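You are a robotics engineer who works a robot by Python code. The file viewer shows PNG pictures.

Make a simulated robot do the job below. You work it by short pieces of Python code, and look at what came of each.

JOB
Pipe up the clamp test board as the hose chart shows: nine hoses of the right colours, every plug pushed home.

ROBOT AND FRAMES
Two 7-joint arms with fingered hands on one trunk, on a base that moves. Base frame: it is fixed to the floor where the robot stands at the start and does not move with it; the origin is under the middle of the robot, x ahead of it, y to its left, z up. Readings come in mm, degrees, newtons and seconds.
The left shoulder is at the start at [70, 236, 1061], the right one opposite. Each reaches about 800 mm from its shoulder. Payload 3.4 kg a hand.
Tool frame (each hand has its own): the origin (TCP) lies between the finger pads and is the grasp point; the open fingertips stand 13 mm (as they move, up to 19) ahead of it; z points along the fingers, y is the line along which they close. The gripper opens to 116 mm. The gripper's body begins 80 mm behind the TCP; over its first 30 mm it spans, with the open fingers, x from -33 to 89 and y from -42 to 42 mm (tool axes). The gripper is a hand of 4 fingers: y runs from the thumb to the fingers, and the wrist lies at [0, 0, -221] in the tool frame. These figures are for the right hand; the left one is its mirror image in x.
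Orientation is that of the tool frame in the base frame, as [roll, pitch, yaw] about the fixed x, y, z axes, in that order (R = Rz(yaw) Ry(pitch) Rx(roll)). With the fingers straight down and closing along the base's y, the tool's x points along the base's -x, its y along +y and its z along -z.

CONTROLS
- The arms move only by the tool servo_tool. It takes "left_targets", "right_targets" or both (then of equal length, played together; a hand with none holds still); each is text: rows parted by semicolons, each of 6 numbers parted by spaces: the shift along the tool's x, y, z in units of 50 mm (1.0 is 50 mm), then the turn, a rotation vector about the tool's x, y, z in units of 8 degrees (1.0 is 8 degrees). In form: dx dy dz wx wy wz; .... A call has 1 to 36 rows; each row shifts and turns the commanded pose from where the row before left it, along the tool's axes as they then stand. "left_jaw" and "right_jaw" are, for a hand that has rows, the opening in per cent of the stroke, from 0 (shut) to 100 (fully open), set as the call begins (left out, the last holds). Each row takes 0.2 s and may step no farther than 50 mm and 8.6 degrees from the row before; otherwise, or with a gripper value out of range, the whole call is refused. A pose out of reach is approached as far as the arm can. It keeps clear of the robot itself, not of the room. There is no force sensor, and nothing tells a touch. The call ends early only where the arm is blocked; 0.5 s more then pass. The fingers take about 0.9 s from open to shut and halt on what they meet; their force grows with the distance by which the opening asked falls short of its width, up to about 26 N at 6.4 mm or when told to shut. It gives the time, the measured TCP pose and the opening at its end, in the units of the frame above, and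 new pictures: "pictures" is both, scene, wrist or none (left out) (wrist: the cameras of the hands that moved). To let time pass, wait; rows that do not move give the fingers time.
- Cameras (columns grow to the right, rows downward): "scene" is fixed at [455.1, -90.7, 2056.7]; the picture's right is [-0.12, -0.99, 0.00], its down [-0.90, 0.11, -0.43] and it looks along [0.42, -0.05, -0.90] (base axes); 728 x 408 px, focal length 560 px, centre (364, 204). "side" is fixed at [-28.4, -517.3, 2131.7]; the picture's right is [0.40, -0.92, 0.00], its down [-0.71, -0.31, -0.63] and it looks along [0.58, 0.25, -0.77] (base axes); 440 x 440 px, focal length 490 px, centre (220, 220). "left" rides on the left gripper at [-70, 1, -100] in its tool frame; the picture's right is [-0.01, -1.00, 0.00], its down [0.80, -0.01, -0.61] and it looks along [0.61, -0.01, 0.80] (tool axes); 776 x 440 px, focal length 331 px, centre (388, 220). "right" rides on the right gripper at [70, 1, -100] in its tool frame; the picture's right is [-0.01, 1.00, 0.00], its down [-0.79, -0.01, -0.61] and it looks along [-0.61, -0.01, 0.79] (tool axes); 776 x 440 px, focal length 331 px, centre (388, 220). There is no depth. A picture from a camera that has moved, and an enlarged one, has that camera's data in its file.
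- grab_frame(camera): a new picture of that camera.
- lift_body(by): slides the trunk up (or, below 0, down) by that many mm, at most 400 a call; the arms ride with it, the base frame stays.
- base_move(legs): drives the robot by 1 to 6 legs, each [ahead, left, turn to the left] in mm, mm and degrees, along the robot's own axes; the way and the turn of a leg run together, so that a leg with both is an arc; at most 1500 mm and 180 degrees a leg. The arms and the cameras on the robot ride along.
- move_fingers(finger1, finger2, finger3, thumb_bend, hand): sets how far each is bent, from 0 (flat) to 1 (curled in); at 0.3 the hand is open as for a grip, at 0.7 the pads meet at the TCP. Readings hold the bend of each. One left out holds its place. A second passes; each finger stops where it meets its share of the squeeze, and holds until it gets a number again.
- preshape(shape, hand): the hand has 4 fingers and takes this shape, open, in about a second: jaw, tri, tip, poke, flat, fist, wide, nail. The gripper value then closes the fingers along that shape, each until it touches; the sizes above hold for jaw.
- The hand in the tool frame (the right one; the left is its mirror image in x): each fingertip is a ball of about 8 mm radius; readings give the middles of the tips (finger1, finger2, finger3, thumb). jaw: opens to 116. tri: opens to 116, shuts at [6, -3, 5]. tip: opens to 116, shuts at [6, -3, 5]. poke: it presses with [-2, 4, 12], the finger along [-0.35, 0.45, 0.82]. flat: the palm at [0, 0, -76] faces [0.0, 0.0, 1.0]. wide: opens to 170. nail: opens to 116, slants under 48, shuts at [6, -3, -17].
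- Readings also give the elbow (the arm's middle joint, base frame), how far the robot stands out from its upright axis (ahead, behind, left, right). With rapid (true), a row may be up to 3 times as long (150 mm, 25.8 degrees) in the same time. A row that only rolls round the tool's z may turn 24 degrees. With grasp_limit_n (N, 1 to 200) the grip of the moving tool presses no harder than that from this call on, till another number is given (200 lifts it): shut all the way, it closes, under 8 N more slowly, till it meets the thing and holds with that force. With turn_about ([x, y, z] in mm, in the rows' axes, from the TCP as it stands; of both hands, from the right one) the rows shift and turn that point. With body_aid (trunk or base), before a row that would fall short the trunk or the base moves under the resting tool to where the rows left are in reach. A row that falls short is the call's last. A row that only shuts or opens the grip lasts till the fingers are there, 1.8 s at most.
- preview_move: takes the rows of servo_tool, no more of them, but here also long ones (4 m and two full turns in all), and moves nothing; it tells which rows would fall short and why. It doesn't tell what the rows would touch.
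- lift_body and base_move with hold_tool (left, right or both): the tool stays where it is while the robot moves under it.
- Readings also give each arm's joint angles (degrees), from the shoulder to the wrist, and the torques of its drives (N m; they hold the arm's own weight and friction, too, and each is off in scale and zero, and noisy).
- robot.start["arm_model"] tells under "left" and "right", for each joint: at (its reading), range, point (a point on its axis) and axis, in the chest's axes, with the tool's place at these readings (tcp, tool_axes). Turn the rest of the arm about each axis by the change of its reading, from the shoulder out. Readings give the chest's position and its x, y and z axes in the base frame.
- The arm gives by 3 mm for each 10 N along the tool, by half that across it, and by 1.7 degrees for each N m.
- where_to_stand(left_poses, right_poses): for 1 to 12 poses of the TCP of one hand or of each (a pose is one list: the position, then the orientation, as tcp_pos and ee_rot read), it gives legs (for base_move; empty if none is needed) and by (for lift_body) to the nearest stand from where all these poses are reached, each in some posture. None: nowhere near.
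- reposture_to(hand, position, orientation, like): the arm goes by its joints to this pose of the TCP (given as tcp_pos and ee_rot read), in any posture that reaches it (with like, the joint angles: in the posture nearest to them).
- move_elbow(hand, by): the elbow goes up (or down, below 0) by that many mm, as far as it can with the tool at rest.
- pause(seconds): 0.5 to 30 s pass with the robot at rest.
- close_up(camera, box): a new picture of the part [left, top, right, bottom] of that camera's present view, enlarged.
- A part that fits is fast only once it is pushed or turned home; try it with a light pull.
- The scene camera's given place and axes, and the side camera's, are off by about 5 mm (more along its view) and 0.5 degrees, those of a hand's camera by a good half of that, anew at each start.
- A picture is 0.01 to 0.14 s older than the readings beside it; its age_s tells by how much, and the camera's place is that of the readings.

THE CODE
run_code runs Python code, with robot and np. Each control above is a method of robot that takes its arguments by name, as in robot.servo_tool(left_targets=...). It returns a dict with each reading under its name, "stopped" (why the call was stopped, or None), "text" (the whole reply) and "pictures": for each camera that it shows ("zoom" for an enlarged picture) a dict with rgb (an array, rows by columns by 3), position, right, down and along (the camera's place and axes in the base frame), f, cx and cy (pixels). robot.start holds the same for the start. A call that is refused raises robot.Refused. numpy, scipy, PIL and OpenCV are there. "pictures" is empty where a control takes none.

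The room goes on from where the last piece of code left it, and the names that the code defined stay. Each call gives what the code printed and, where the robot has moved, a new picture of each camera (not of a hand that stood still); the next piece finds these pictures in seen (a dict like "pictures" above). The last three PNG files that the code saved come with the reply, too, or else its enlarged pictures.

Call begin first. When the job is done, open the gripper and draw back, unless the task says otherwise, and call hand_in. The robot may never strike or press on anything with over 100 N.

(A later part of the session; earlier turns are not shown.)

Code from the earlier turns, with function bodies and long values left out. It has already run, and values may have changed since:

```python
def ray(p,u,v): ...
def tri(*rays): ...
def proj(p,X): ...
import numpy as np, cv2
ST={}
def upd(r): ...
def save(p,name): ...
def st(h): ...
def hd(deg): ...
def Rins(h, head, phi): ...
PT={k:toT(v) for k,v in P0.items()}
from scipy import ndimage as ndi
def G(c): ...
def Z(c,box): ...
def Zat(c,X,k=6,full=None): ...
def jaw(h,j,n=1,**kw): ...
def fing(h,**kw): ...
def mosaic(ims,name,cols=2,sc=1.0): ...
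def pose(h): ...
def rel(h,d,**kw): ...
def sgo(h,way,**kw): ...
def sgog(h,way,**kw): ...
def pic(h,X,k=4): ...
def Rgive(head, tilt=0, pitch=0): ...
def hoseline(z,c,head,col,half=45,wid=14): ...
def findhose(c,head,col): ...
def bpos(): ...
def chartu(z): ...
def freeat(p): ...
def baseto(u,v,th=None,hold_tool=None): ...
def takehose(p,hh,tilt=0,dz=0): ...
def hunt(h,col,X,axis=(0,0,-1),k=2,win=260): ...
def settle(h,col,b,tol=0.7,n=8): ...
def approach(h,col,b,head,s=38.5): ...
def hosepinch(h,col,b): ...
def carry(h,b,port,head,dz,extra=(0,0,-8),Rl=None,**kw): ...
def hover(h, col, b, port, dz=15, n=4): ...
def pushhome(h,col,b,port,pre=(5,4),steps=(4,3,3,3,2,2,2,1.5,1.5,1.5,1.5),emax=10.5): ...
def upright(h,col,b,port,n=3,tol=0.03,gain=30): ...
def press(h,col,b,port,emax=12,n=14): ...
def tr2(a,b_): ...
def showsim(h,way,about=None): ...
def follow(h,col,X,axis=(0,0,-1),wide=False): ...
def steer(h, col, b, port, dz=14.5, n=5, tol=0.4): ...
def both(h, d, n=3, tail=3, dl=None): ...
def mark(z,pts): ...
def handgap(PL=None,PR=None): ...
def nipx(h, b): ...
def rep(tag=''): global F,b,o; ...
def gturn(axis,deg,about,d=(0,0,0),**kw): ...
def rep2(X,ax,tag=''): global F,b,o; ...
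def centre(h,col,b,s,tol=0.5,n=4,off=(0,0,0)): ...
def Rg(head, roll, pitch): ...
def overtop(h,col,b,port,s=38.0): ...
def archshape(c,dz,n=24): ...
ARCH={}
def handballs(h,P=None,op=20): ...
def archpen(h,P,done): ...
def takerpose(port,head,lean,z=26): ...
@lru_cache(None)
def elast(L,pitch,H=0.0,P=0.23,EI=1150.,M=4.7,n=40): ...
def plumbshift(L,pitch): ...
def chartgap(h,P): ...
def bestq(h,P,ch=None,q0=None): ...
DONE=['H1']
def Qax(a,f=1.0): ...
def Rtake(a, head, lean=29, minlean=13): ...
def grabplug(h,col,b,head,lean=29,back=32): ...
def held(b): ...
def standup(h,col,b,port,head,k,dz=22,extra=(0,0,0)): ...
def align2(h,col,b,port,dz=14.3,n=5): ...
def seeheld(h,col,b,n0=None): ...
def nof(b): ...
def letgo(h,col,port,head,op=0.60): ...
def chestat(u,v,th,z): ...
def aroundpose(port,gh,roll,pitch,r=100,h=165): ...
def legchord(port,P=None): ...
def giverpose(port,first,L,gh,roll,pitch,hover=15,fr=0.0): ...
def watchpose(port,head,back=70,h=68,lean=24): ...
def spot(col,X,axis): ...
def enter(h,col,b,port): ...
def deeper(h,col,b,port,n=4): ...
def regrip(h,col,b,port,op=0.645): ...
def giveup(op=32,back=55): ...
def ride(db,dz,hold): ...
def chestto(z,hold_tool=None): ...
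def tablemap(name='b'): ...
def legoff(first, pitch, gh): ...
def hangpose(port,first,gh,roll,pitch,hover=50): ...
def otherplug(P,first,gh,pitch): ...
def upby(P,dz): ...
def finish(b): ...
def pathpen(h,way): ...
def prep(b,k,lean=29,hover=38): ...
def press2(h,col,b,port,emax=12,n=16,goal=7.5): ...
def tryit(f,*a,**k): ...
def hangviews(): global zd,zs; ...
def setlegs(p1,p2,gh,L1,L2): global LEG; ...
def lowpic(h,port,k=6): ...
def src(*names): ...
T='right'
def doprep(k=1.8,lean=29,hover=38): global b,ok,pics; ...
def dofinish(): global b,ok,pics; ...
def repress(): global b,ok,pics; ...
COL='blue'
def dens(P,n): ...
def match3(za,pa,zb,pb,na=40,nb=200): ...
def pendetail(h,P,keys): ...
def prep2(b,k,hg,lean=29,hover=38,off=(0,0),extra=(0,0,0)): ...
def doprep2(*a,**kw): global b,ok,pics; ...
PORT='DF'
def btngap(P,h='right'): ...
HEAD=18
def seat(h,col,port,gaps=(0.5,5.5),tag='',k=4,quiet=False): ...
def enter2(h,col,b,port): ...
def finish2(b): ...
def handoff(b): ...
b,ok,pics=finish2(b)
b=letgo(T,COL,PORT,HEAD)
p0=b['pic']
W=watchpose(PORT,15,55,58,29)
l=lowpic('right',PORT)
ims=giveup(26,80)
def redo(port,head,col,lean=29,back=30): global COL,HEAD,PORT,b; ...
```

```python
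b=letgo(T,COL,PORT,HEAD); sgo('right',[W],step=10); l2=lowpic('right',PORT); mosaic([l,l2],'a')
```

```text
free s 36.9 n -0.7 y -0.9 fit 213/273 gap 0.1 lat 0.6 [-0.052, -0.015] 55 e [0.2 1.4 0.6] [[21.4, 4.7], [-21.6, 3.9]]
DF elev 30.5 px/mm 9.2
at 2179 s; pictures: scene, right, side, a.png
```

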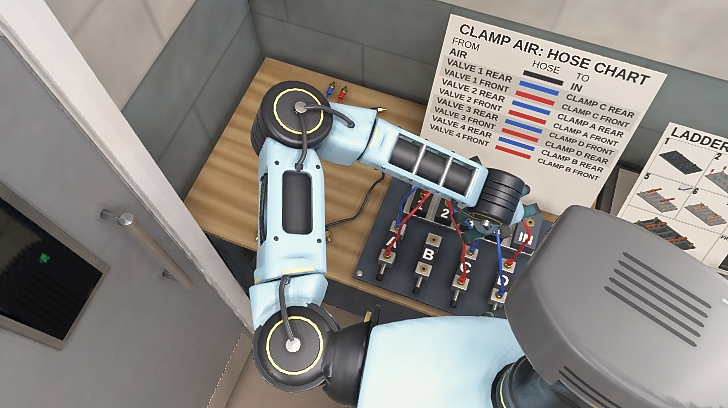

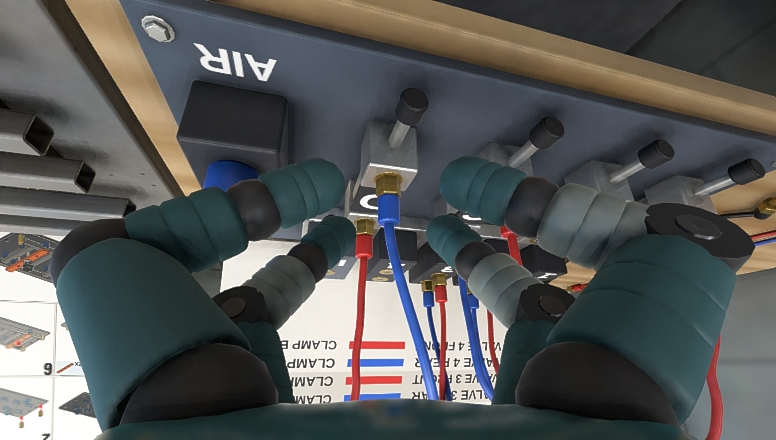

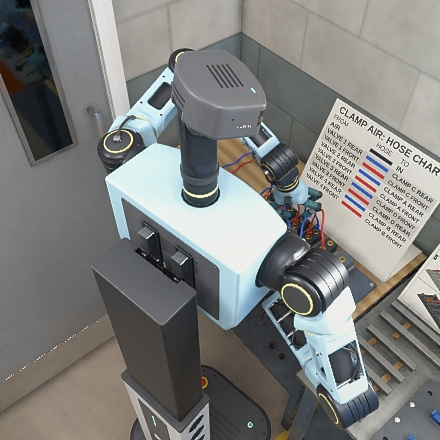

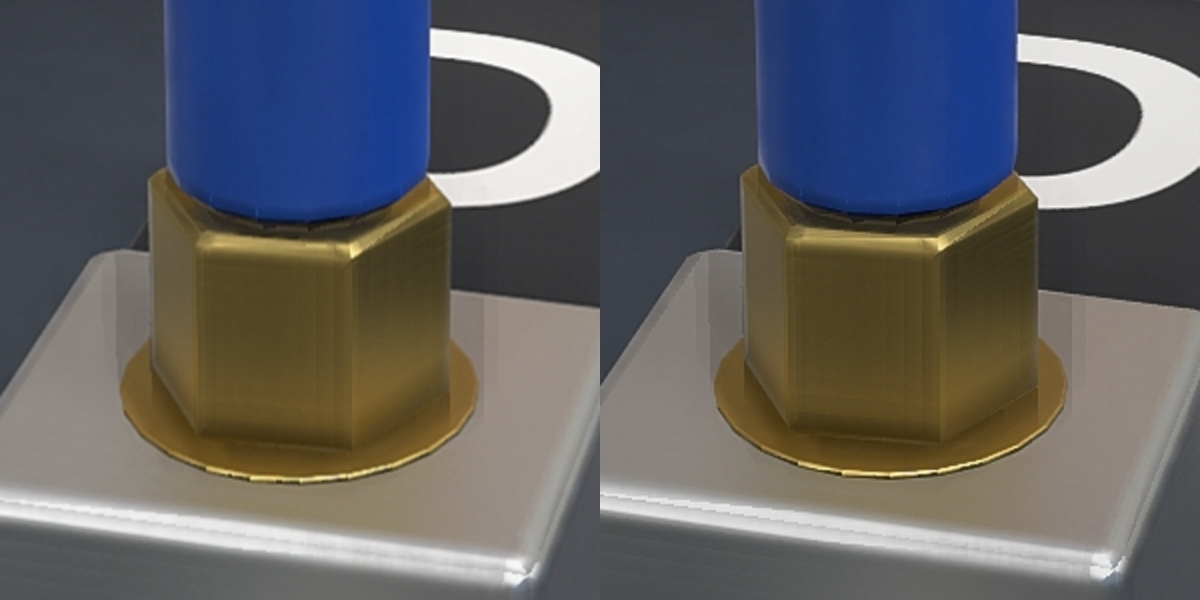

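```python
way=[(np.array([815,-75,985]),Rins('right',30,22)),(np.array([880,-135,1010]),Rins('right',45,20)),(np.array([965,-150,1100.]),Rins('right',50,25)),(np.array([985,-125,1215.]),Rins('right',45,25))]
showsim('right',way);print(pathpen('right',way))
wl=[(np.array([930,120,1190.]),Rg(20,14,6)),(np.array([1010,380,1200.]),Rg(0,15,0))]
showsim('left',wl);print(pathpen('left',wl))
sgo('left',wl,step=25,astep=5); sgo('right',way,step=20,astep=5); jaw('left',12); st('left'); st('right')
X=np.array([970,80,1020.]);za=Zat('scene',X,3.0);zb=Z('left',[420,0,776,220]);zc=Z('right',[430,0,776,220]);zd=Zat('side',X,4);mosaic([za,zb,zd,zc],'a',2)
```

```text
right q [39, 62, -36, 128, 69, -84, -73] margin 12 err 0 elb [ 762. -437. 1327.] wr [ 919. -191. 1416.] | every row is in reach
[39, 39, 76, 103]
left q [98, 47, -106, 66, -66, 81, -84] margin 27 err 0 elb [ 707.  452. 1446.] wr [1010.  437. 1414.] | every row is in reach
[80, 104]
left p [1011.3  379.2 1200.7] z [-0.0, -0.26, -0.97] x [-1.0, -0.0, 0.0] q [96, 48, -103, 68, -68, 82, -83] elb [ 703.6  455.4 1440.1] w 13.8
right p [ 984.1 -122.8 1215.3] z [0.3, 0.3, -0.91] x [-0.64, -0.65, -0.42] q [39, 63, -36, 129, 69, -84, -72] elb [ 759.8 -439.6 1332.5] w 28.1
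at 2191 s; pictures: scene, right, left, side, a.png
```

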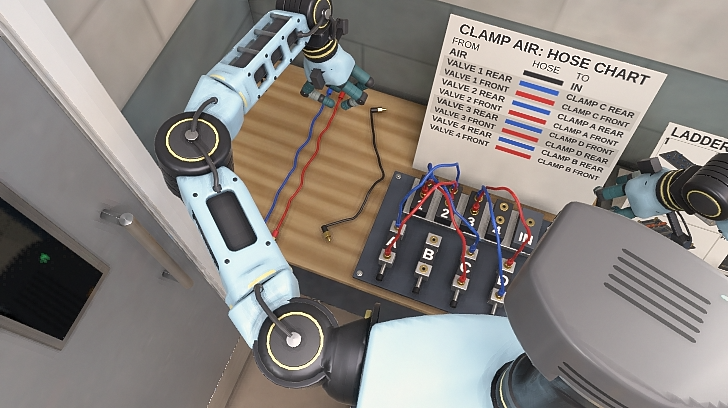

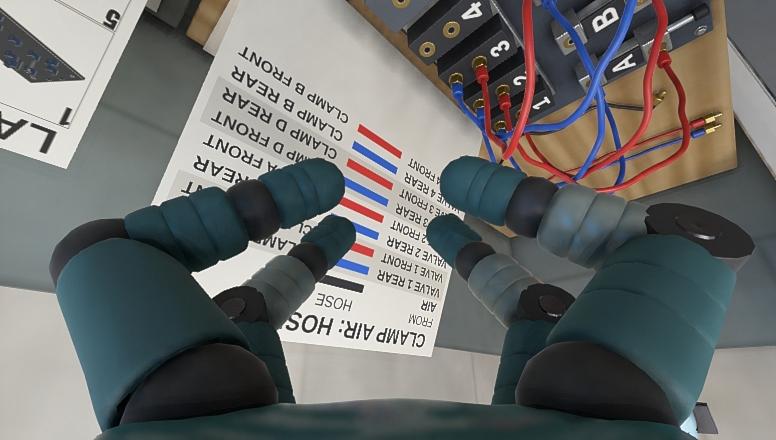

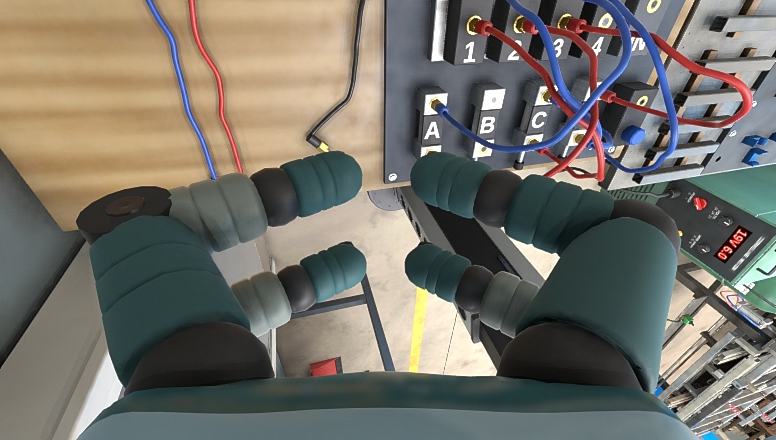

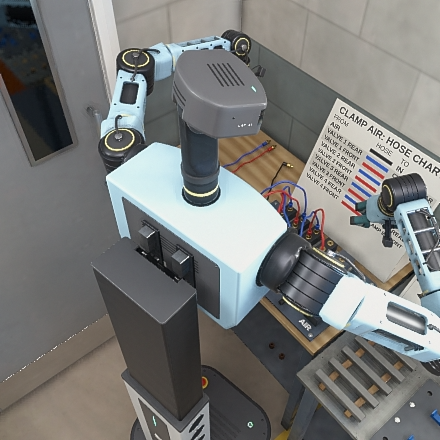

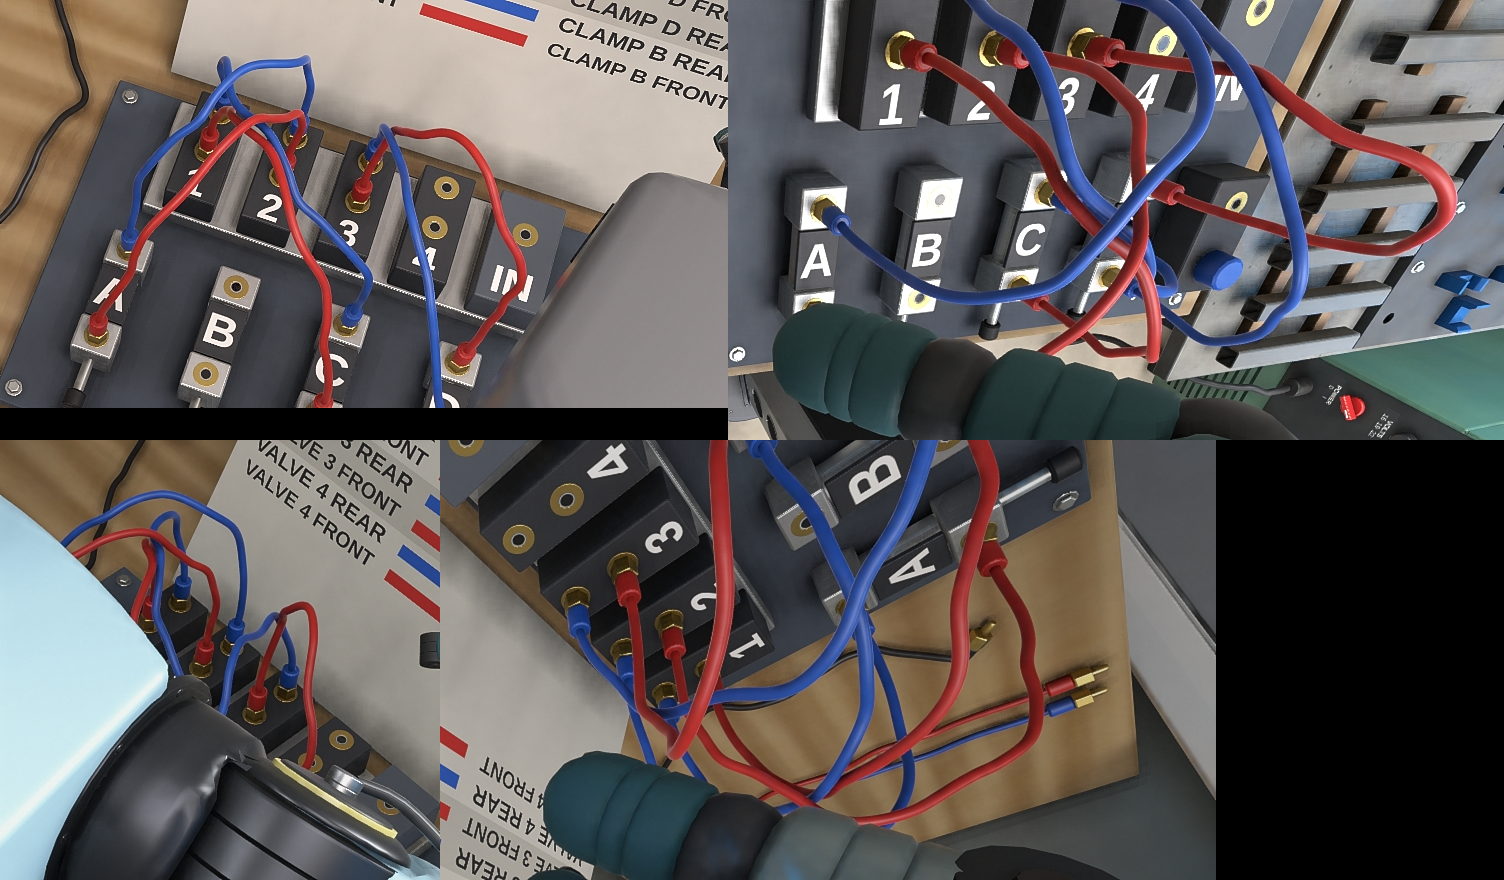

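```python
sgo('left',[([1000,330,1215],Rg(0,22,22))]); zl=G('left'); 
za=Z('scene',[385,150,555,305]); zb=Z('left',[380,0,776,224]); print(za['rgb'].shape,zb['rgb'].shape)
def grid(z,sc=2):
    im=cv2.resize(np.ascontiguousarray(z['rgb']),None,fx=sc,fy=sc,interpolation=cv2.INTER_CUBIC);return im
def over(z,sc=2,keys=None):
    im=grid(z,sc)
    for k in keys or DONE:
        for X in ARCH[k]:
            q=proj(z,X)*sc;cv2.circle(im,(int(q[0]),int(q[1])),2,(0,255,0),-1)
    return im
save(over(za),'a');save(over(zb),'b')
```

```text
(408, 728, 3) (440, 776, 3)
at 2193 s; pictures: scene, left, side, a.png, b.png
```

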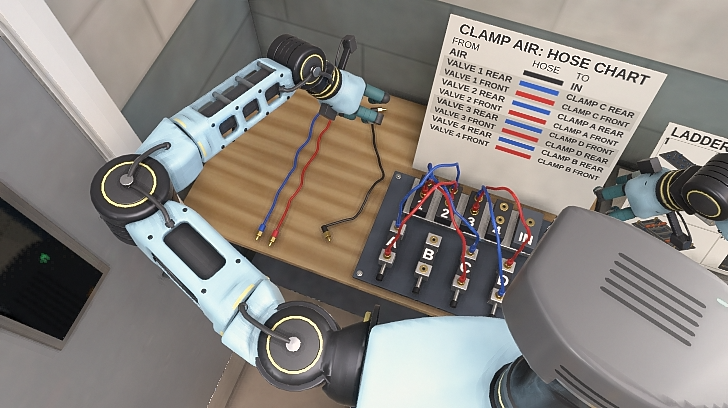

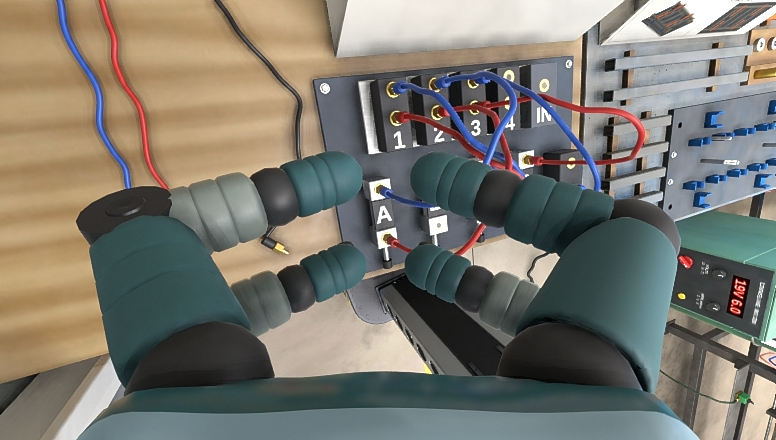

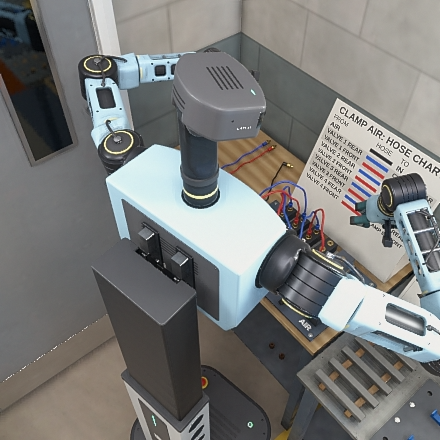

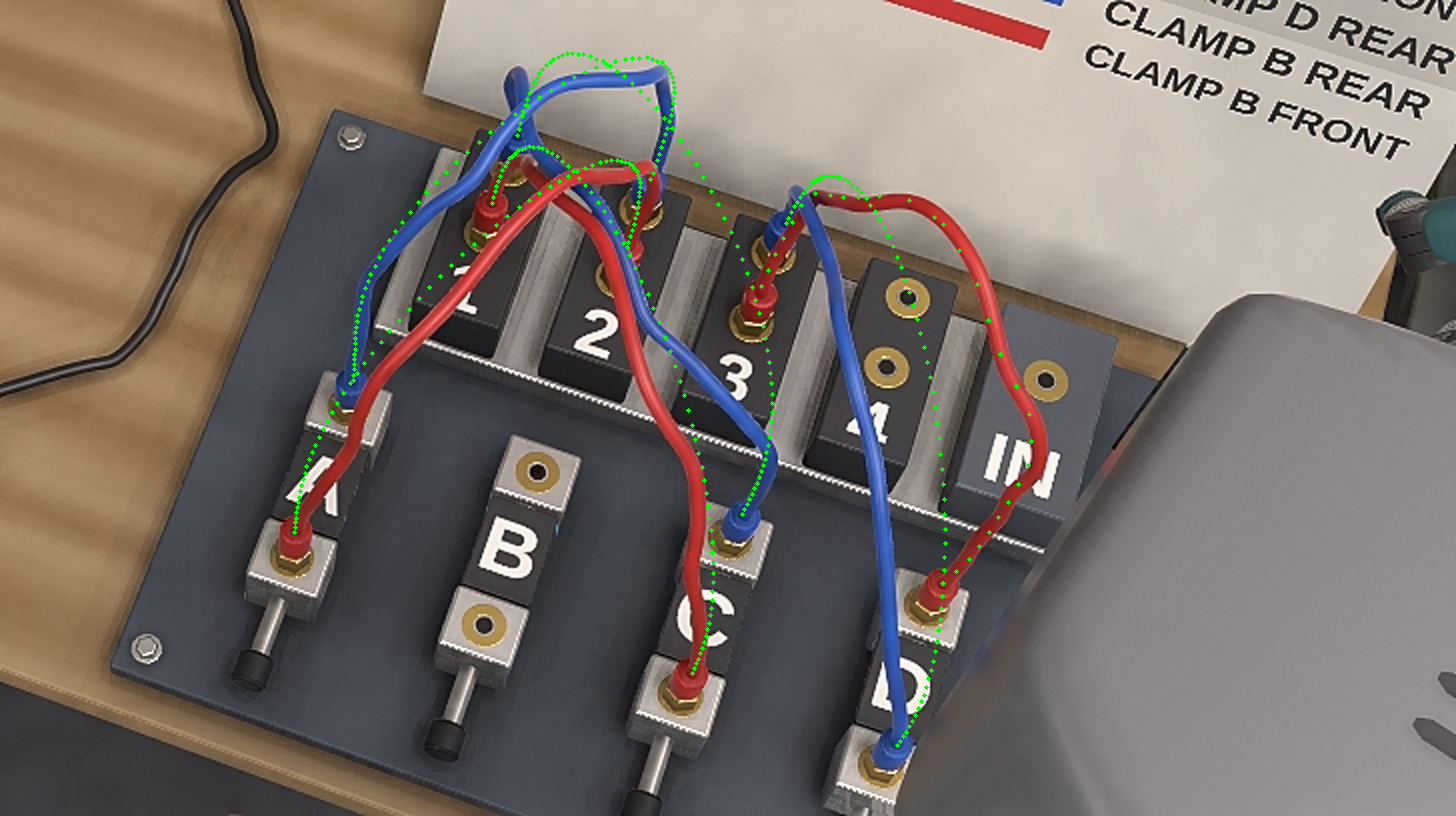

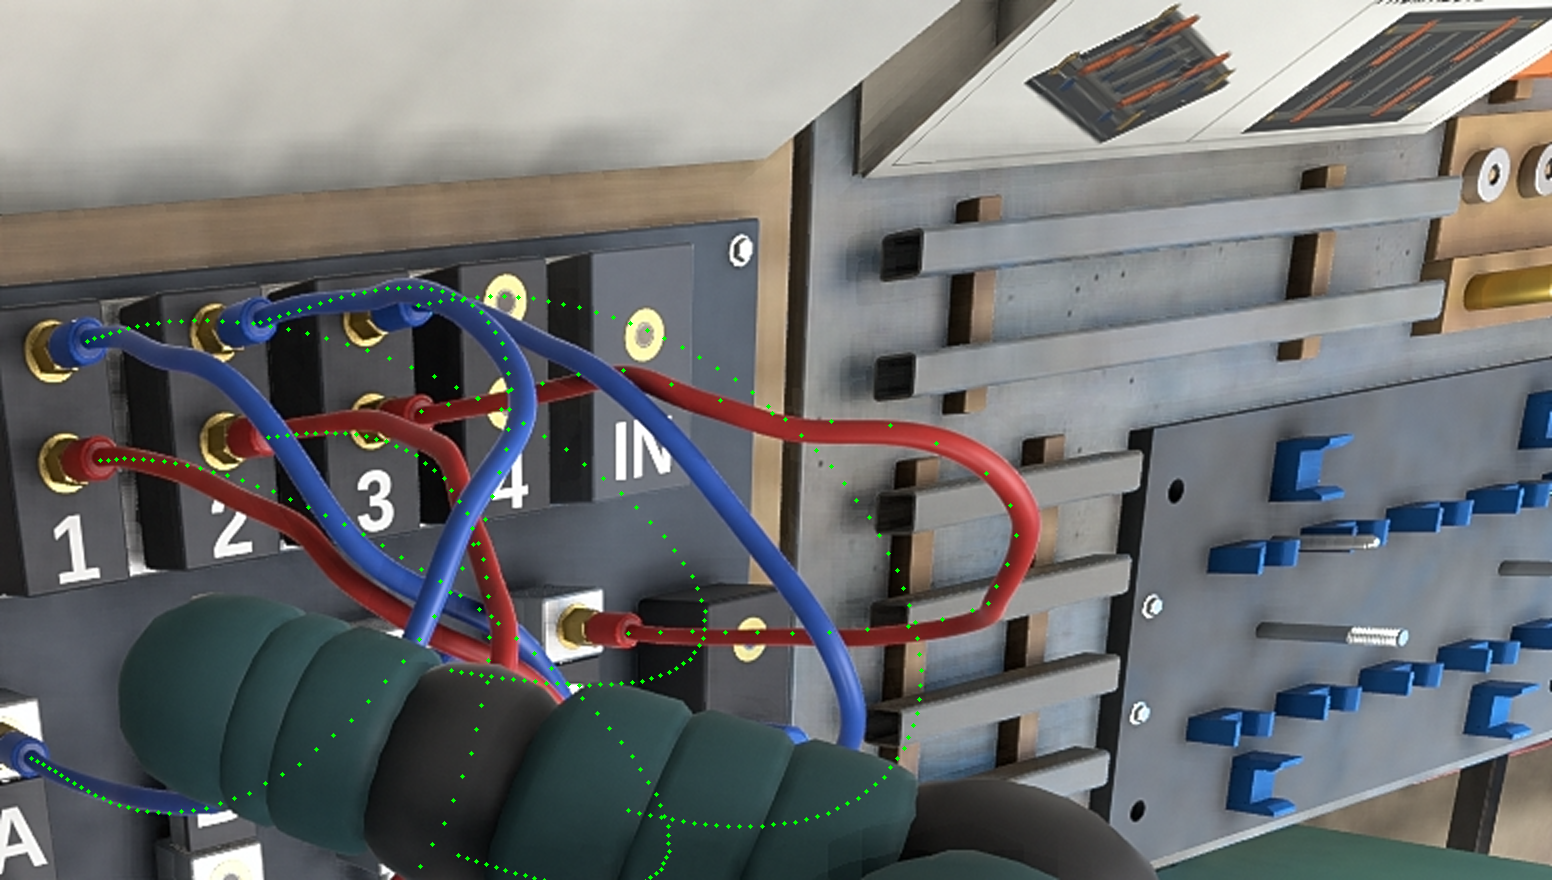

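```python
sgo('left',[([985,330,1215],Rg(0,25,2))]); zb=Z('left',[380,0,700,182]); save(over(zb),'b')
```

```text
at 2194 s; pictures: scene, left, side, b.png
```

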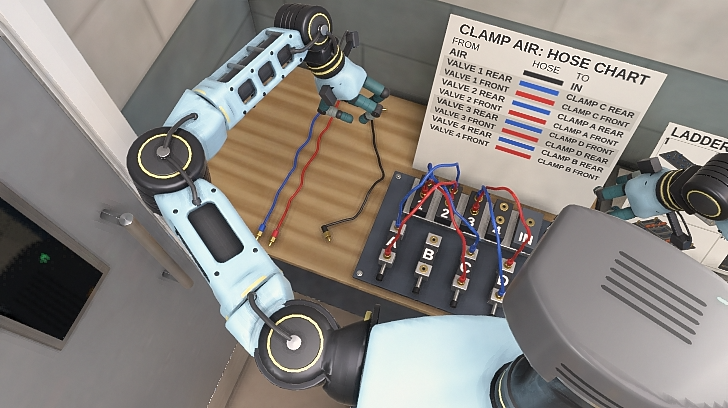

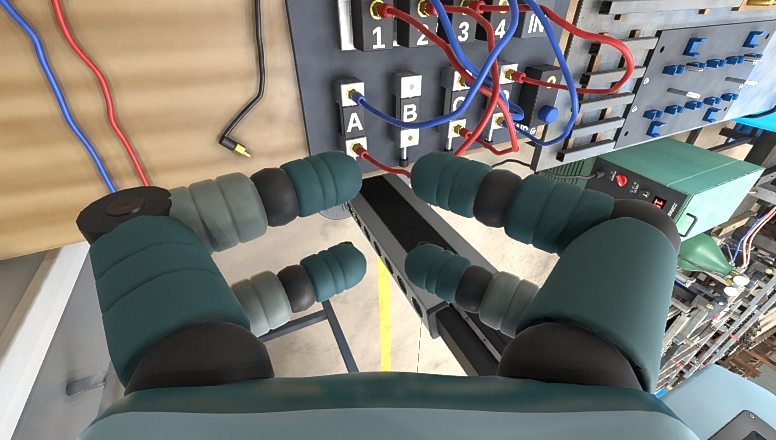

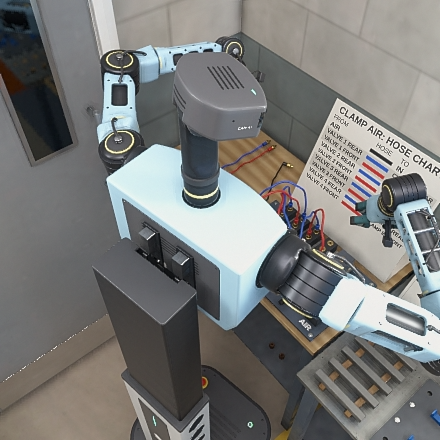

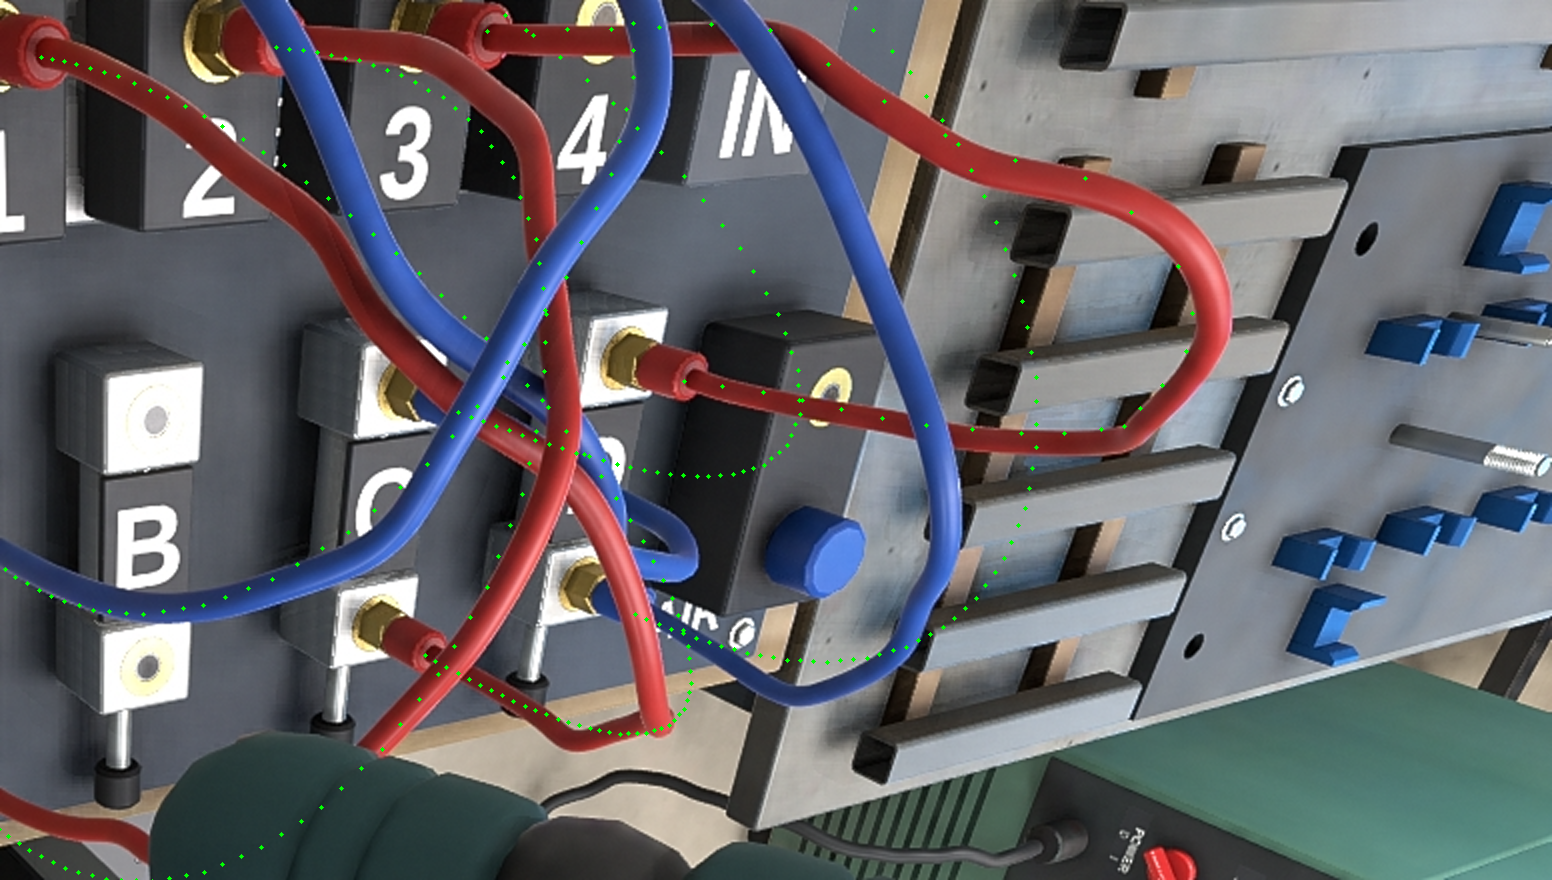

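```python
def match3(za,pa,zb,pb,na=40,nb=240,free=0.5):
    A=dens(pa,na);B=dens(pb,nb);ra=[ray(za,*a) for a in A];rb=[ray(zb,*x) for x in B]
    oa,ob=ra[0][0],rb[0][0];da=np.array([r[1] for r in ra]);db=np.array([r[1] for r in rb]);N=np.cross(da[:,None],db[None]);C=np.abs(N@(ob-oa))/np.linalg.norm(N,axis=2)
    C=C**2;D=C.copy();D[0]+=np.arange(nb)*free;K=np.zeros((na,nb),int)
    for i in range(1,na):
        for j in range(nb):
            lo=max(j-24,0);c=D[i-1,lo:j+1]+0.02*(j-np.arange(lo,j+1)-nb/na)**2;k=c.argmin();D[i,j]+=c[k];K[i,j]=lo+k
    j=D[-1].argmin();out=[]
    for i in range(na-1,-1,-1): out.append(np.r_[tri(ra[i],rb[j])[0],np.sqrt(C[i,j])]);j=K[i,j]
    return np.array(out[::-1])
S_={'H2':[(492,205),(510,175),(527,163),(560,195),(598,230),(620,290),(640,370),(690,450),(697,530),(690,590),(703,640),(692,680)],
'H1':[(512,85),(518,72),(525,120),(540,155),(580,190),(615,235),(648,320),(700,370),(760,430),(770,470),(745,515)],
'H5':[(783,220),(797,190),(820,240),(845,340),(870,440),(885,560),(893,660),(903,720),(895,748)],
'H4':[(632,245),(650,200),(648,172),(575,180),(520,220),(450,300),(380,375),(345,455),(298,530)]}
L_={'H2':[(50,50),(150,100),(240,170),(320,230),(370,315),(450,395),(530,450),(590,510),(635,600),(657,720),(580,742),(520,710),(432,657)],
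'H1':[(270,0),(320,110),(370,240),(430,325),(520,385),(580,440),(615,510),(625,560),(680,565),(690,540),(640,505),(540,450),(450,410)],
'H5':[(720,0),(790,90),(860,240),(920,410),(947,520),(935,590),(900,660),(800,695),(720,650),(630,605)],
'H4':[(275,45),(400,45),(480,90),(530,150),(548,270),(565,420),(540,520),(460,650),(370,750)]}
ends={'H2':('1F','CF'),'H1':('1R','CR'),'H5':('3R','DF'),'H4':('2F','AF')};NEW={}
for k in S_:
    c=match3(zb,np.array(L_[k])/2,za,np.array(S_[k])/2,free=0.02);print(k,c[::3].round().astype(int).tolist())
    c=np.vstack([PT[ends[k][0]]+[0,0,29],c[:,:3],PT[ends[k][1]]+[0,0,29]]);c[1:-1]=ndi.uniform_filter1d(c[1:-1],3,axis=0,mode='nearest');NEW[k]=dens(c,60);print('  len',np.linalg.norm(np.diff(c,axis=0),axis=1).sum().round())
```

```text
H2 [[1028, 199, 943, 0], [1022, 195, 974, 0], [1014, 191, 999, 0], [1007, 187, 1020, 0], [997, 182, 1035, 0], [987, 180, 1052, 0], [977, 171, 1061, 0], [967, 156, 1067, 0], [957, 150, 1080, 0], [940, 140, 1085, 0], [909, 113, 1067, 2], [875, 79, 1020, 0], [865, 69, 975, 0], [861, 60, 927, 0]]
  len 407.0
H1 [[1038, 202, 1034, 2], [1029, 201, 1047, 0], [1019, 197, 1052, 0], [1008, 193, 1056, 0], [997, 186, 1060, 1], [986, 170, 1058, 0], [975, 151, 1056, 1], [966, 144, 1065, 2], [953, 137, 1072, 1], [930, 95, 1045, 0], [929, 68, 1017, 0], [929, 59, 981, 0], [931, 59, 952, 0], [934, 59, 921, 2]]
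  len 414.0
H5 [[1035, 82, 1016, 1], [1026, 83, 1033, 1], [1015, 81, 1046, 0], [1003, 75, 1053, 0], [990, 69, 1059, 0], [977, 65, 1067, 0], [964, 61, 1075, 0], [948, 54, 1079, 0], [929, 42, 1076, 0], [906, 27, 1063, 0], [884, 11, 1036, 0], [870, -2, 1002, 0], [866, -15, 962, 0], [862, -25, 921, 0]]
  len 411.0
H4 [[1027, 139, 940, 2], [1028, 137, 966, 0], [1027, 138, 993, 0], [1022, 140, 1017, 1], [1013, 140, 1033, 1], [1003, 145, 1046, 0], [993, 151, 1059, 0], [983, 157, 1071, 0], [974, 164, 1082, 0], [963, 169, 1086, 0], [952, 176, 1087, 0], [941, 181, 1085, 0], [929, 187, 1080, 0], [917, 192, 1075, 0]]
  len 395.0
at 2194 s; pictures: none, as the robot has not moved
```

```python
ARCH0=dict(ARCH)
for k in ('H1','H2','H5'): ARCH[k]=NEW[k]
ARCH['H4']=np.vstack([NEW['H4'][:42],ARCH0['H4'][-22:]]); ARCH['H6']=dens(ARCH['H6'],60)
def bez(p0,t0,p1,t1,n=24,k0=0.42,k1=0.42):
    L=np.linalg.norm(p1-p0);s=np.linspace(0,1,n)[:,None];a=p0+t0*L*k0;b_=p1-t1*L*k1;return (1-s)**3*p0+3*s*(1-s)**2*a+3*s*s*(1-s)*b_+s**3*p1
def legcurve(P,first,gh,pitch):
    s=P[0]+P[1]@np.array([-19. if first else 19.,0,-12]);o,ax=legoff(first,pitch,gh);t0=P[1][:,0]*(-1 if first else 1);top=s+o-ax*29
    return np.vstack([bez(s,t0,top,ax,24,0.28,0.5),top+ax*np.linspace(0,40,6)[:,None]])
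def curvegap(C,keys=None):
    return [int(np.linalg.norm(C[:,None]-ARCH[k][None],axis=2).min()-6) for k in keys or DONE]
LEG=[((76,-3,-182),212),((-93,1,-123),160)]
print(DONE)
res=[]
for gh in (-65,-55,-45,-35,-25):
    for roll in (15,25,35,45):
        for pitch in (6,14,22):
            PL=hangpose('BR',False,gh,roll,pitch,36);PL2=(PL[0]-hd(gh)*18+[0,0,-20],PL[1]);a=archpen('left',PL,DONE);a2=archpen('left',PL2,DONE)
            res.append((min(min(a.values()),min(a2.values())),gh,roll,pitch,PL[0].round().tolist(),list(a.values()),list(a2.values()),'leg',curvegap(legcurve(PL,False,gh,pitch))[:2],round(legchord('4R',PL)),handgap(PL2,takerpose('BR',0,29,40))[0],bestq('left',PL)[0]))
for r in sorted(res,key=lambda r:-r[0])[:28]: print(r)
for h_ in (-30,-20,-10,0,10,20): PR=takerpose('BR',h_,29);print(h_,archpen('right',PR,DONE),archpen('right',takerpose('BR',h_,20,60),DONE),bestq('right',PR)[:2],archpen('right',watchpose('BR',h_),DONE))
```

```text
['H1', 'H2', 'H3', 'H4', 'H6', 'H5']
(16, -55, 15, 22, [990.0, 58.0, 1096.0], [58, 63, 38, 55, 16, 24], [33, 39, 17, 29, 17, 19], 'leg', [10, 33], 186, 58.0, 45)
(15, -55, 25, 22, [988.0, 57.0, 1097.0], [58, 63, 34, 52, 18, 26], [34, 40, 15, 25, 15, 21], 'leg', [10, 33], 186, 59.0, 42)
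(13, -55, 35, 22, [987.0, 56.0, 1098.0], [58, 63, 31, 48, 19, 26], [34, 40, 15, 21, 13, 21], 'leg', [10, 33], 186, 60.0, 36)
(11, -65, 15, 22, [974.0, 49.0, 1096.0], [59, 61, 51, 62, 11, 21], [32, 36, 31, 35, 18, 14], 'leg', [6, 31], 191, 51.0, 44)
(9, -65, 25, 22, [972.0, 49.0, 1097.0], [58, 61, 49, 58, 9, 20], [33, 37, 29, 32, 11, 16], 'leg', [6, 31], 191, 54.0, 39)
(7, -55, 45, 22, [985.0, 56.0, 1099.0], [58, 63, 31, 44, 17, 24], [34, 39, 7, 18, 11, 19], 'leg', [10, 33], 186, 62.0, 24)
(7, -45, 15, 14, [1009.0, 64.0, 1087.0], [61, 65, 28, 51, 16, 25], [37, 43, 7, 25, 7, 14], 'leg', [17, 36], 171, 71.0, 39)
(5, -65, 35, 22, [970.0, 48.0, 1098.0], [58, 61, 47, 55, 7, 18], [33, 38, 27, 29, 5, 14], 'leg', [6, 31], 191, 56.0, 31)
(5, -45, 15, 22, [1004.0, 69.0, 1096.0], [56, 60, 26, 49, 25, 30], [32, 36, 5, 22, 22, 23], 'leg', [13, 33], 184, 63.0, 47)
(3, -45, 25, 14, [1008.0, 62.0, 1088.0], [60, 65, 22, 48, 19, 27], [36, 43, 3, 22, 9, 17], 'leg', [17, 36], 171, 72.0, 37)
(2, -55, 15, 14, [994.0, 52.0, 1087.0], [63, 69, 42, 59, 3, 18], [37, 46, 21, 33, 2, 10], 'leg', [14, 38], 173, 66.0, 37)
(2, -45, 35, 14, [1006.0, 61.0, 1089.0], [59, 65, 17, 44, 21, 27], [36, 44, 2, 18, 10, 19], 'leg', [17, 36], 171, 73.0, 31)
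(1, -55, 25, 14, [992.0, 51.0, 1088.0], [63, 69, 37, 54, 5, 20], [38, 47, 18, 28, 1, 11], 'leg', [14, 38], 173, 67.0, 33)
(1, -45, 25, 22, [1003.0, 68.0, 1097.0], [56, 60, 20, 46, 27, 32], [31, 37, 1, 20, 23, 25], 'leg', [13, 33], 184, 64.0, 45)
(1, -45, 35, 22, [1001.0, 67.0, 1098.0], [55, 60, 16, 43, 29, 34], [31, 38, 1, 17, 21, 28], 'leg', [13, 33], 184, 64.0, 40)
(-1, -65, 45, 22, [969.0, 48.0, 1099.0], [57, 62, 46, 53, 5, 16], [33, 38, 21, 26, -1, 13], 'leg', [6, 31], 191, 58.0, 10)
(-1, -55, 35, 14, [991.0, 50.0, 1089.0], [62, 69, 34, 49, 7, 20], [38, 48, 17, 23, -1, 13], 'leg', [14, 38], 173, 69.0, 26)
(-2, -65, 15, 14, [977.0, 43.0, 1087.0], [60, 67, 57, 66, -2, 13], [33, 42, 36, 39, 3, 9], 'leg', [9, 35], 179, 61.0, 36)
(-2, -55, 45, 14, [989.0, 49.0, 1090.0], [62, 70, 33, 45, 6, 18], [39, 48, 12, 18, -2, 13], 'leg', [14, 38], 173, 70.0, -7)
(-2, -45, 45, 14, [1005.0, 60.0, 1090.0], [58, 65, 15, 38, 20, 25], [36, 44, -2, 12, 9, 18], 'leg', [17, 36], 171, 74.0, 9)
(-3, -45, 45, 6, [1010.0, 56.0, 1080.0], [61, 70, 16, 38, 14, 19], [42, 47, 1, 12, -3, 11], 'leg', [22, 41], 156, 82.0, -16)
(-3, -25, 35, 6, [1037.0, 88.0, 1079.0], [39, 54, -3, 35, 37, 39], [16, 29, -2, 9, 27, 26], 'leg', [18, 31], 165, 88.0, 32)
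(-3, -25, 35, 14, [1031.0, 91.0, 1089.0], [38, 51, -3, 35, 43, 45], [13, 26, -2, 9, 33, 34], 'leg', [14, 27], 178, 80.0, 42)
(-4, -45, 45, 22, [1000.0, 66.0, 1099.0], [54, 60, 14, 39, 28, 32], [31, 40, -4, 13, 19, 26], 'leg', [13, 33], 184, 66.0, 32)
(-5, -65, 25, 14, [975.0, 42.0, 1088.0], [61, 68, 53, 62, -5, 14], [34, 43, 34, 35, -2, 9], 'leg', [9, 35], 179, 62.0, 31)
(-5, -45, 35, 6, [1011.0, 57.0, 1079.0], [62, 70, 19, 44, 12, 21], [41, 49, 3, 18, -5, 10], 'leg', [22, 41], 156, 82.0, 13)
(-5, -25, 35, 22, [1024.0, 94.0, 1098.0], [37, 49, -3, 34, 51, 50], [11, 23, -5, 8, 41, 41], 'leg', [11, 23], 191, 71.0, 50)
(-6, -65, 45, 6, [975.0, 35.0, 1080.0], [62, 75, 54, 55, -6, 5], [39, 54, 32, 30, -4, -2], 'leg', [12, 39], 166, 74.0, -23)
-30 {'H1': 41, 'H2': 33, 'H3': 2, 'H4': -3, 'H6': 104, 'H5': 104} {'H1': 22, 'H2': 5, 'H3': -3, 'H4': -12, 'H6': 103, 'H5': 84} (-6, [42, -23, -90, 38, 18, -79, 27]) {'H1': 100, 'H2': 61, 'H3': 32, 'H4': -2, 'H6': 173, 'H5': 129}
-20 {'H1': 39, 'H2': 26, 'H3': 14, 'H4': 9, 'H6': 101, 'H5': 100} {'H1': 22, 'H2': 4, 'H3': 12, 'H4': -3, 'H6': 99, 'H5': 76} (4, [40, -19, -89, 45, 13, -79, 19]) {'H1': 92, 'H2': 45, 'H3': 47, 'H4': -11, 'H6': 169, 'H5': 113}
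-10 {'H1': 30, 'H2': 14, 'H3': 17, 'H4': 11, 'H6': 97, 'H5': 90} {'H1': 20, 'H2': 2, 'H3': 17, 'H4': -2, 'H6': 96, 'H5': 69} (11, [38, -12, -87, 56, 9, -78, 11]) {'H1': 81, 'H2': 29, 'H3': 61, 'H4': 3, 'H6': 153, 'H5': 96}
0 {'H1': 22, 'H2': 6, 'H3': 23, 'H4': 9, 'H6': 93, 'H5': 80} {'H1': 12, 'H2': -3, 'H3': 21, 'H4': 0, 'H6': 92, 'H5': 62} (16, [36, -6, -85, 64, 6, -76, 2]) {'H1': 69, 'H2': 13, 'H3': 76, 'H4': 20, 'H6': 136, 'H5': 79}
10 {'H1': 17, 'H2': 5, 'H3': 31, 'H4': 17, 'H6': 87, 'H5': 73} {'H1': 5, 'H2': -5, 'H3': 27, 'H4': 7, 'H6': 85, 'H5': 57} (21, [33, -1, -83, 70, 4, -72, -9]) {'H1': 56, 'H2': -3, 'H3': 89, 'H4': 38, 'H6': 119, 'H5': 62}
20 {'H1': 14, 'H2': -5, 'H3': 40, 'H4': 29, 'H6': 79, 'H5': 63} {'H1': -3, 'H2': -14, 'H3': 35, 'H4': 14, 'H6': 76, 'H5': 52} (25, [31, 3, -80, 75, 4, -68, -20]) {'H1': 42, 'H2': -10, 'H3': 102, 'H4': 55, 'H6': 101, 'H5': 39}
at 2194 s; pictures: none, as the robot has not moved
```

```python
sgo('left',[([1040,430,1100],Rg(0,3,4))])
baseto(503,-5,-8,hold_tool='both'); st('left')
sgo('left',[([1035,480,1080],Rg(0,0,4))])
baseto(503,40,None,hold_tool='both'); st('left'); st('right')
chestto(1270,hold_tool='right'); st('left'); st('right')
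COL='blue'
showsim('left',[([1027,528,925],Rg(0,0,4))]); print(bestq('left',(np.array([1027,528,843.]),Rg(0,0,0))))
sgo('left',[([1027,528,925],Rg(0,0,4))])
for u_ in (1015,1022,1030):
    p,hh,n,im=findhose([u_,528],0,COL); print(p,hh,n)
save(im,'a')
```

```text
base [508.8  -3.5] -7.9 chest z 1423.6
left p [1038.4  433.  1098.9] z [0.06, -0.05, -1.0] x [-1.0, -0.0, -0.06] q [93, 78, -112, 80, -84, 67, -81] elb [ 731.   464.8 1413.9] w 13.8
base [500.5  38.7] -8.1 chest z 1422.9
left p [1034.5  480.2 1080.7] z [0.07, -0.0, -1.0] x [-1.0, 0.0, -0.07] q [90, 76, -111, 80, -87, 64, -79] elb [ 727.3  504.9 1412. ] w 13.8
right p [ 985.  -117.9 1214.8] z [0.3, 0.3, -0.91] x [-0.64, -0.64, -0.42] q [53, 38, -48, 110, 65, -89, -87] elb [ 709.1 -385.9 1299. ] w 28.1
left p [1034.2  480.   930.3] z [0.07, -0.0, -1.0] x [-1.0, 0.0, -0.07] q [90, 76, -112, 80, -87, 64, -79] elb [ 729.4  505.7 1259.8] w 13.8
right p [ 984.6 -118.  1215.1] z [0.3, 0.3, -0.91] x [-0.64, -0.64, -0.42] q [73, 31, -42, 104, 77, -106, -82] elb [ 760.6 -360.5 1220.5] w 28.1
left q [88, 77, -112, 72, -83, 64, -88] margin 35 err 0 elb [ 728.  509. 1257.] wr [1011.  528. 1146.] | every row is in reach
(52, [61, 65, -90, 55, -84, 62, -94], [760.0, 480.0, 1204.0])
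[1015.   529.5  855. ] 4.102226640240027 31
[1022.   529.5  855. ] 8.546731631944882 31
[1030.   529.5  855. ] 12.464932842064991 31
at 2207 s; pictures: scene, right, left, side, a.png
```

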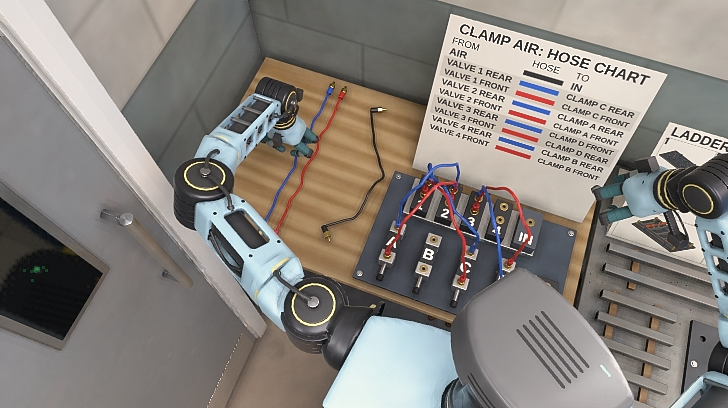

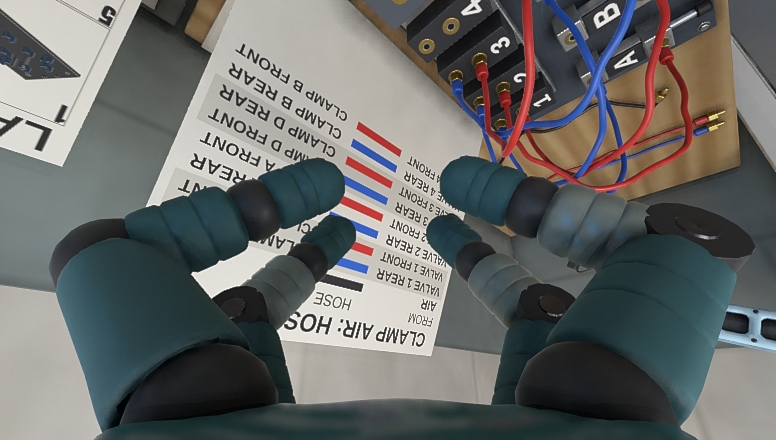

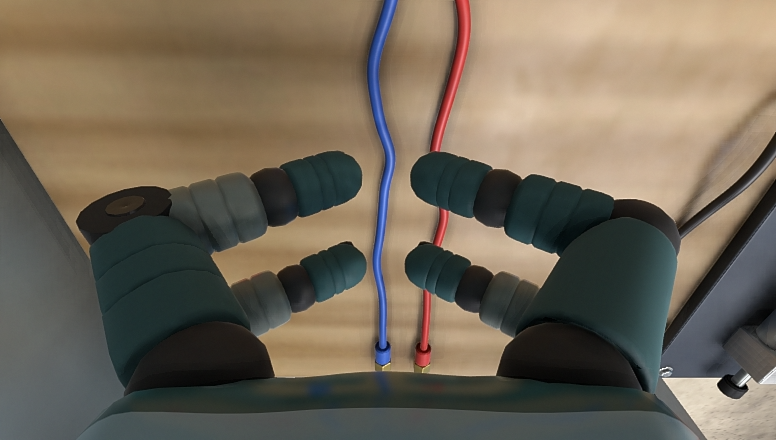

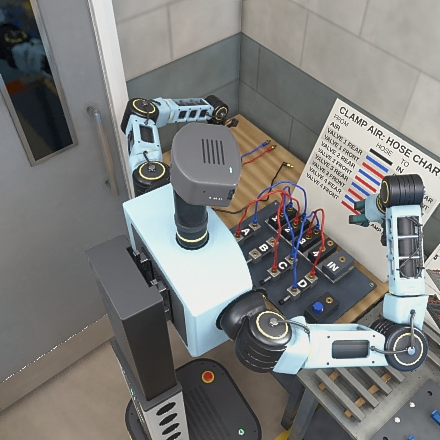

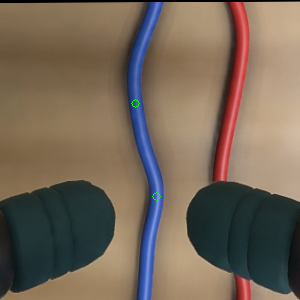

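```python
p,hh,n,im=findhose([1027,528],0,COL); print(p,hh)
ims=takehose(p,hh,0,0); mosaic(ims,'b')
f=ST['left_fingertips']
sgo('left',[([1027,529,925],Rg(4,0,0))],step=10)
chestto(1420,hold_tool='right'); print(ST['left_fingertips'])
sgo('left',[([1030,500,1130],Rg(0,3,0))],step=12)
baseto(503,20,None,hold_tool='both')
sgo('left',[([1020,440,1190],Rg(0,10,0))],step=12)
baseto(503,20,10,hold_tool='both')
sgo('left',[([1010,410,1200],Rg(0,15,0))],step=12); upd(robot.pause(seconds=1.5)); st('left'); st('right'); print(ST['left_fingertips'])
hangviews()
```

```text
[1027.   529.5  855. ] 11.169038632840083
down e [-0.6  1.2 -0.4]
[[-19.6, 8.0, -15.8], [19.4, 7.9, -15.8], [18.7, -7.2, -17.2], [-19.1, -6.7, -16.8]]
[[-19.6, 8.0, -15.8], [19.4, 7.9, -15.8], [18.7, -6.4, -15.6], [-19.1, -6.7, -16.8]]
[[-19.6, 8.0, -15.8], [19.4, 7.9, -15.8], [18.7, -6.4, -15.6], [-19.0, -5.0, -15.6]]
base [507.2  22.3] -7.9 chest z 1415.8
base [498.6  14.9] 9.7 chest z 1417.4
left p [1009.6  411.1 1200.2] z [-0.0, -0.26, -0.97] x [-1.0, -0.0, 0.0] q [96, 47, -100, 64, -69, 84, -84] elb [ 701.6  473.5 1435.3] w 0.0
right p [ 985.3 -118.7 1214.5] z [0.3, 0.3, -0.9] x [-0.63, -0.65, -0.43] q [38, 66, -34, 128, 73, -82, -75] elb [ 743.6 -428.5 1335. ] w 28.1
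[[-19.6, 8.0, -15.8], [19.4, 7.9, -15.8], [18.7, -6.4, -15.6], [-19.0, -5.0, -15.6]]
at 2233 s; pictures: scene, left, side, b.png, a.png
```

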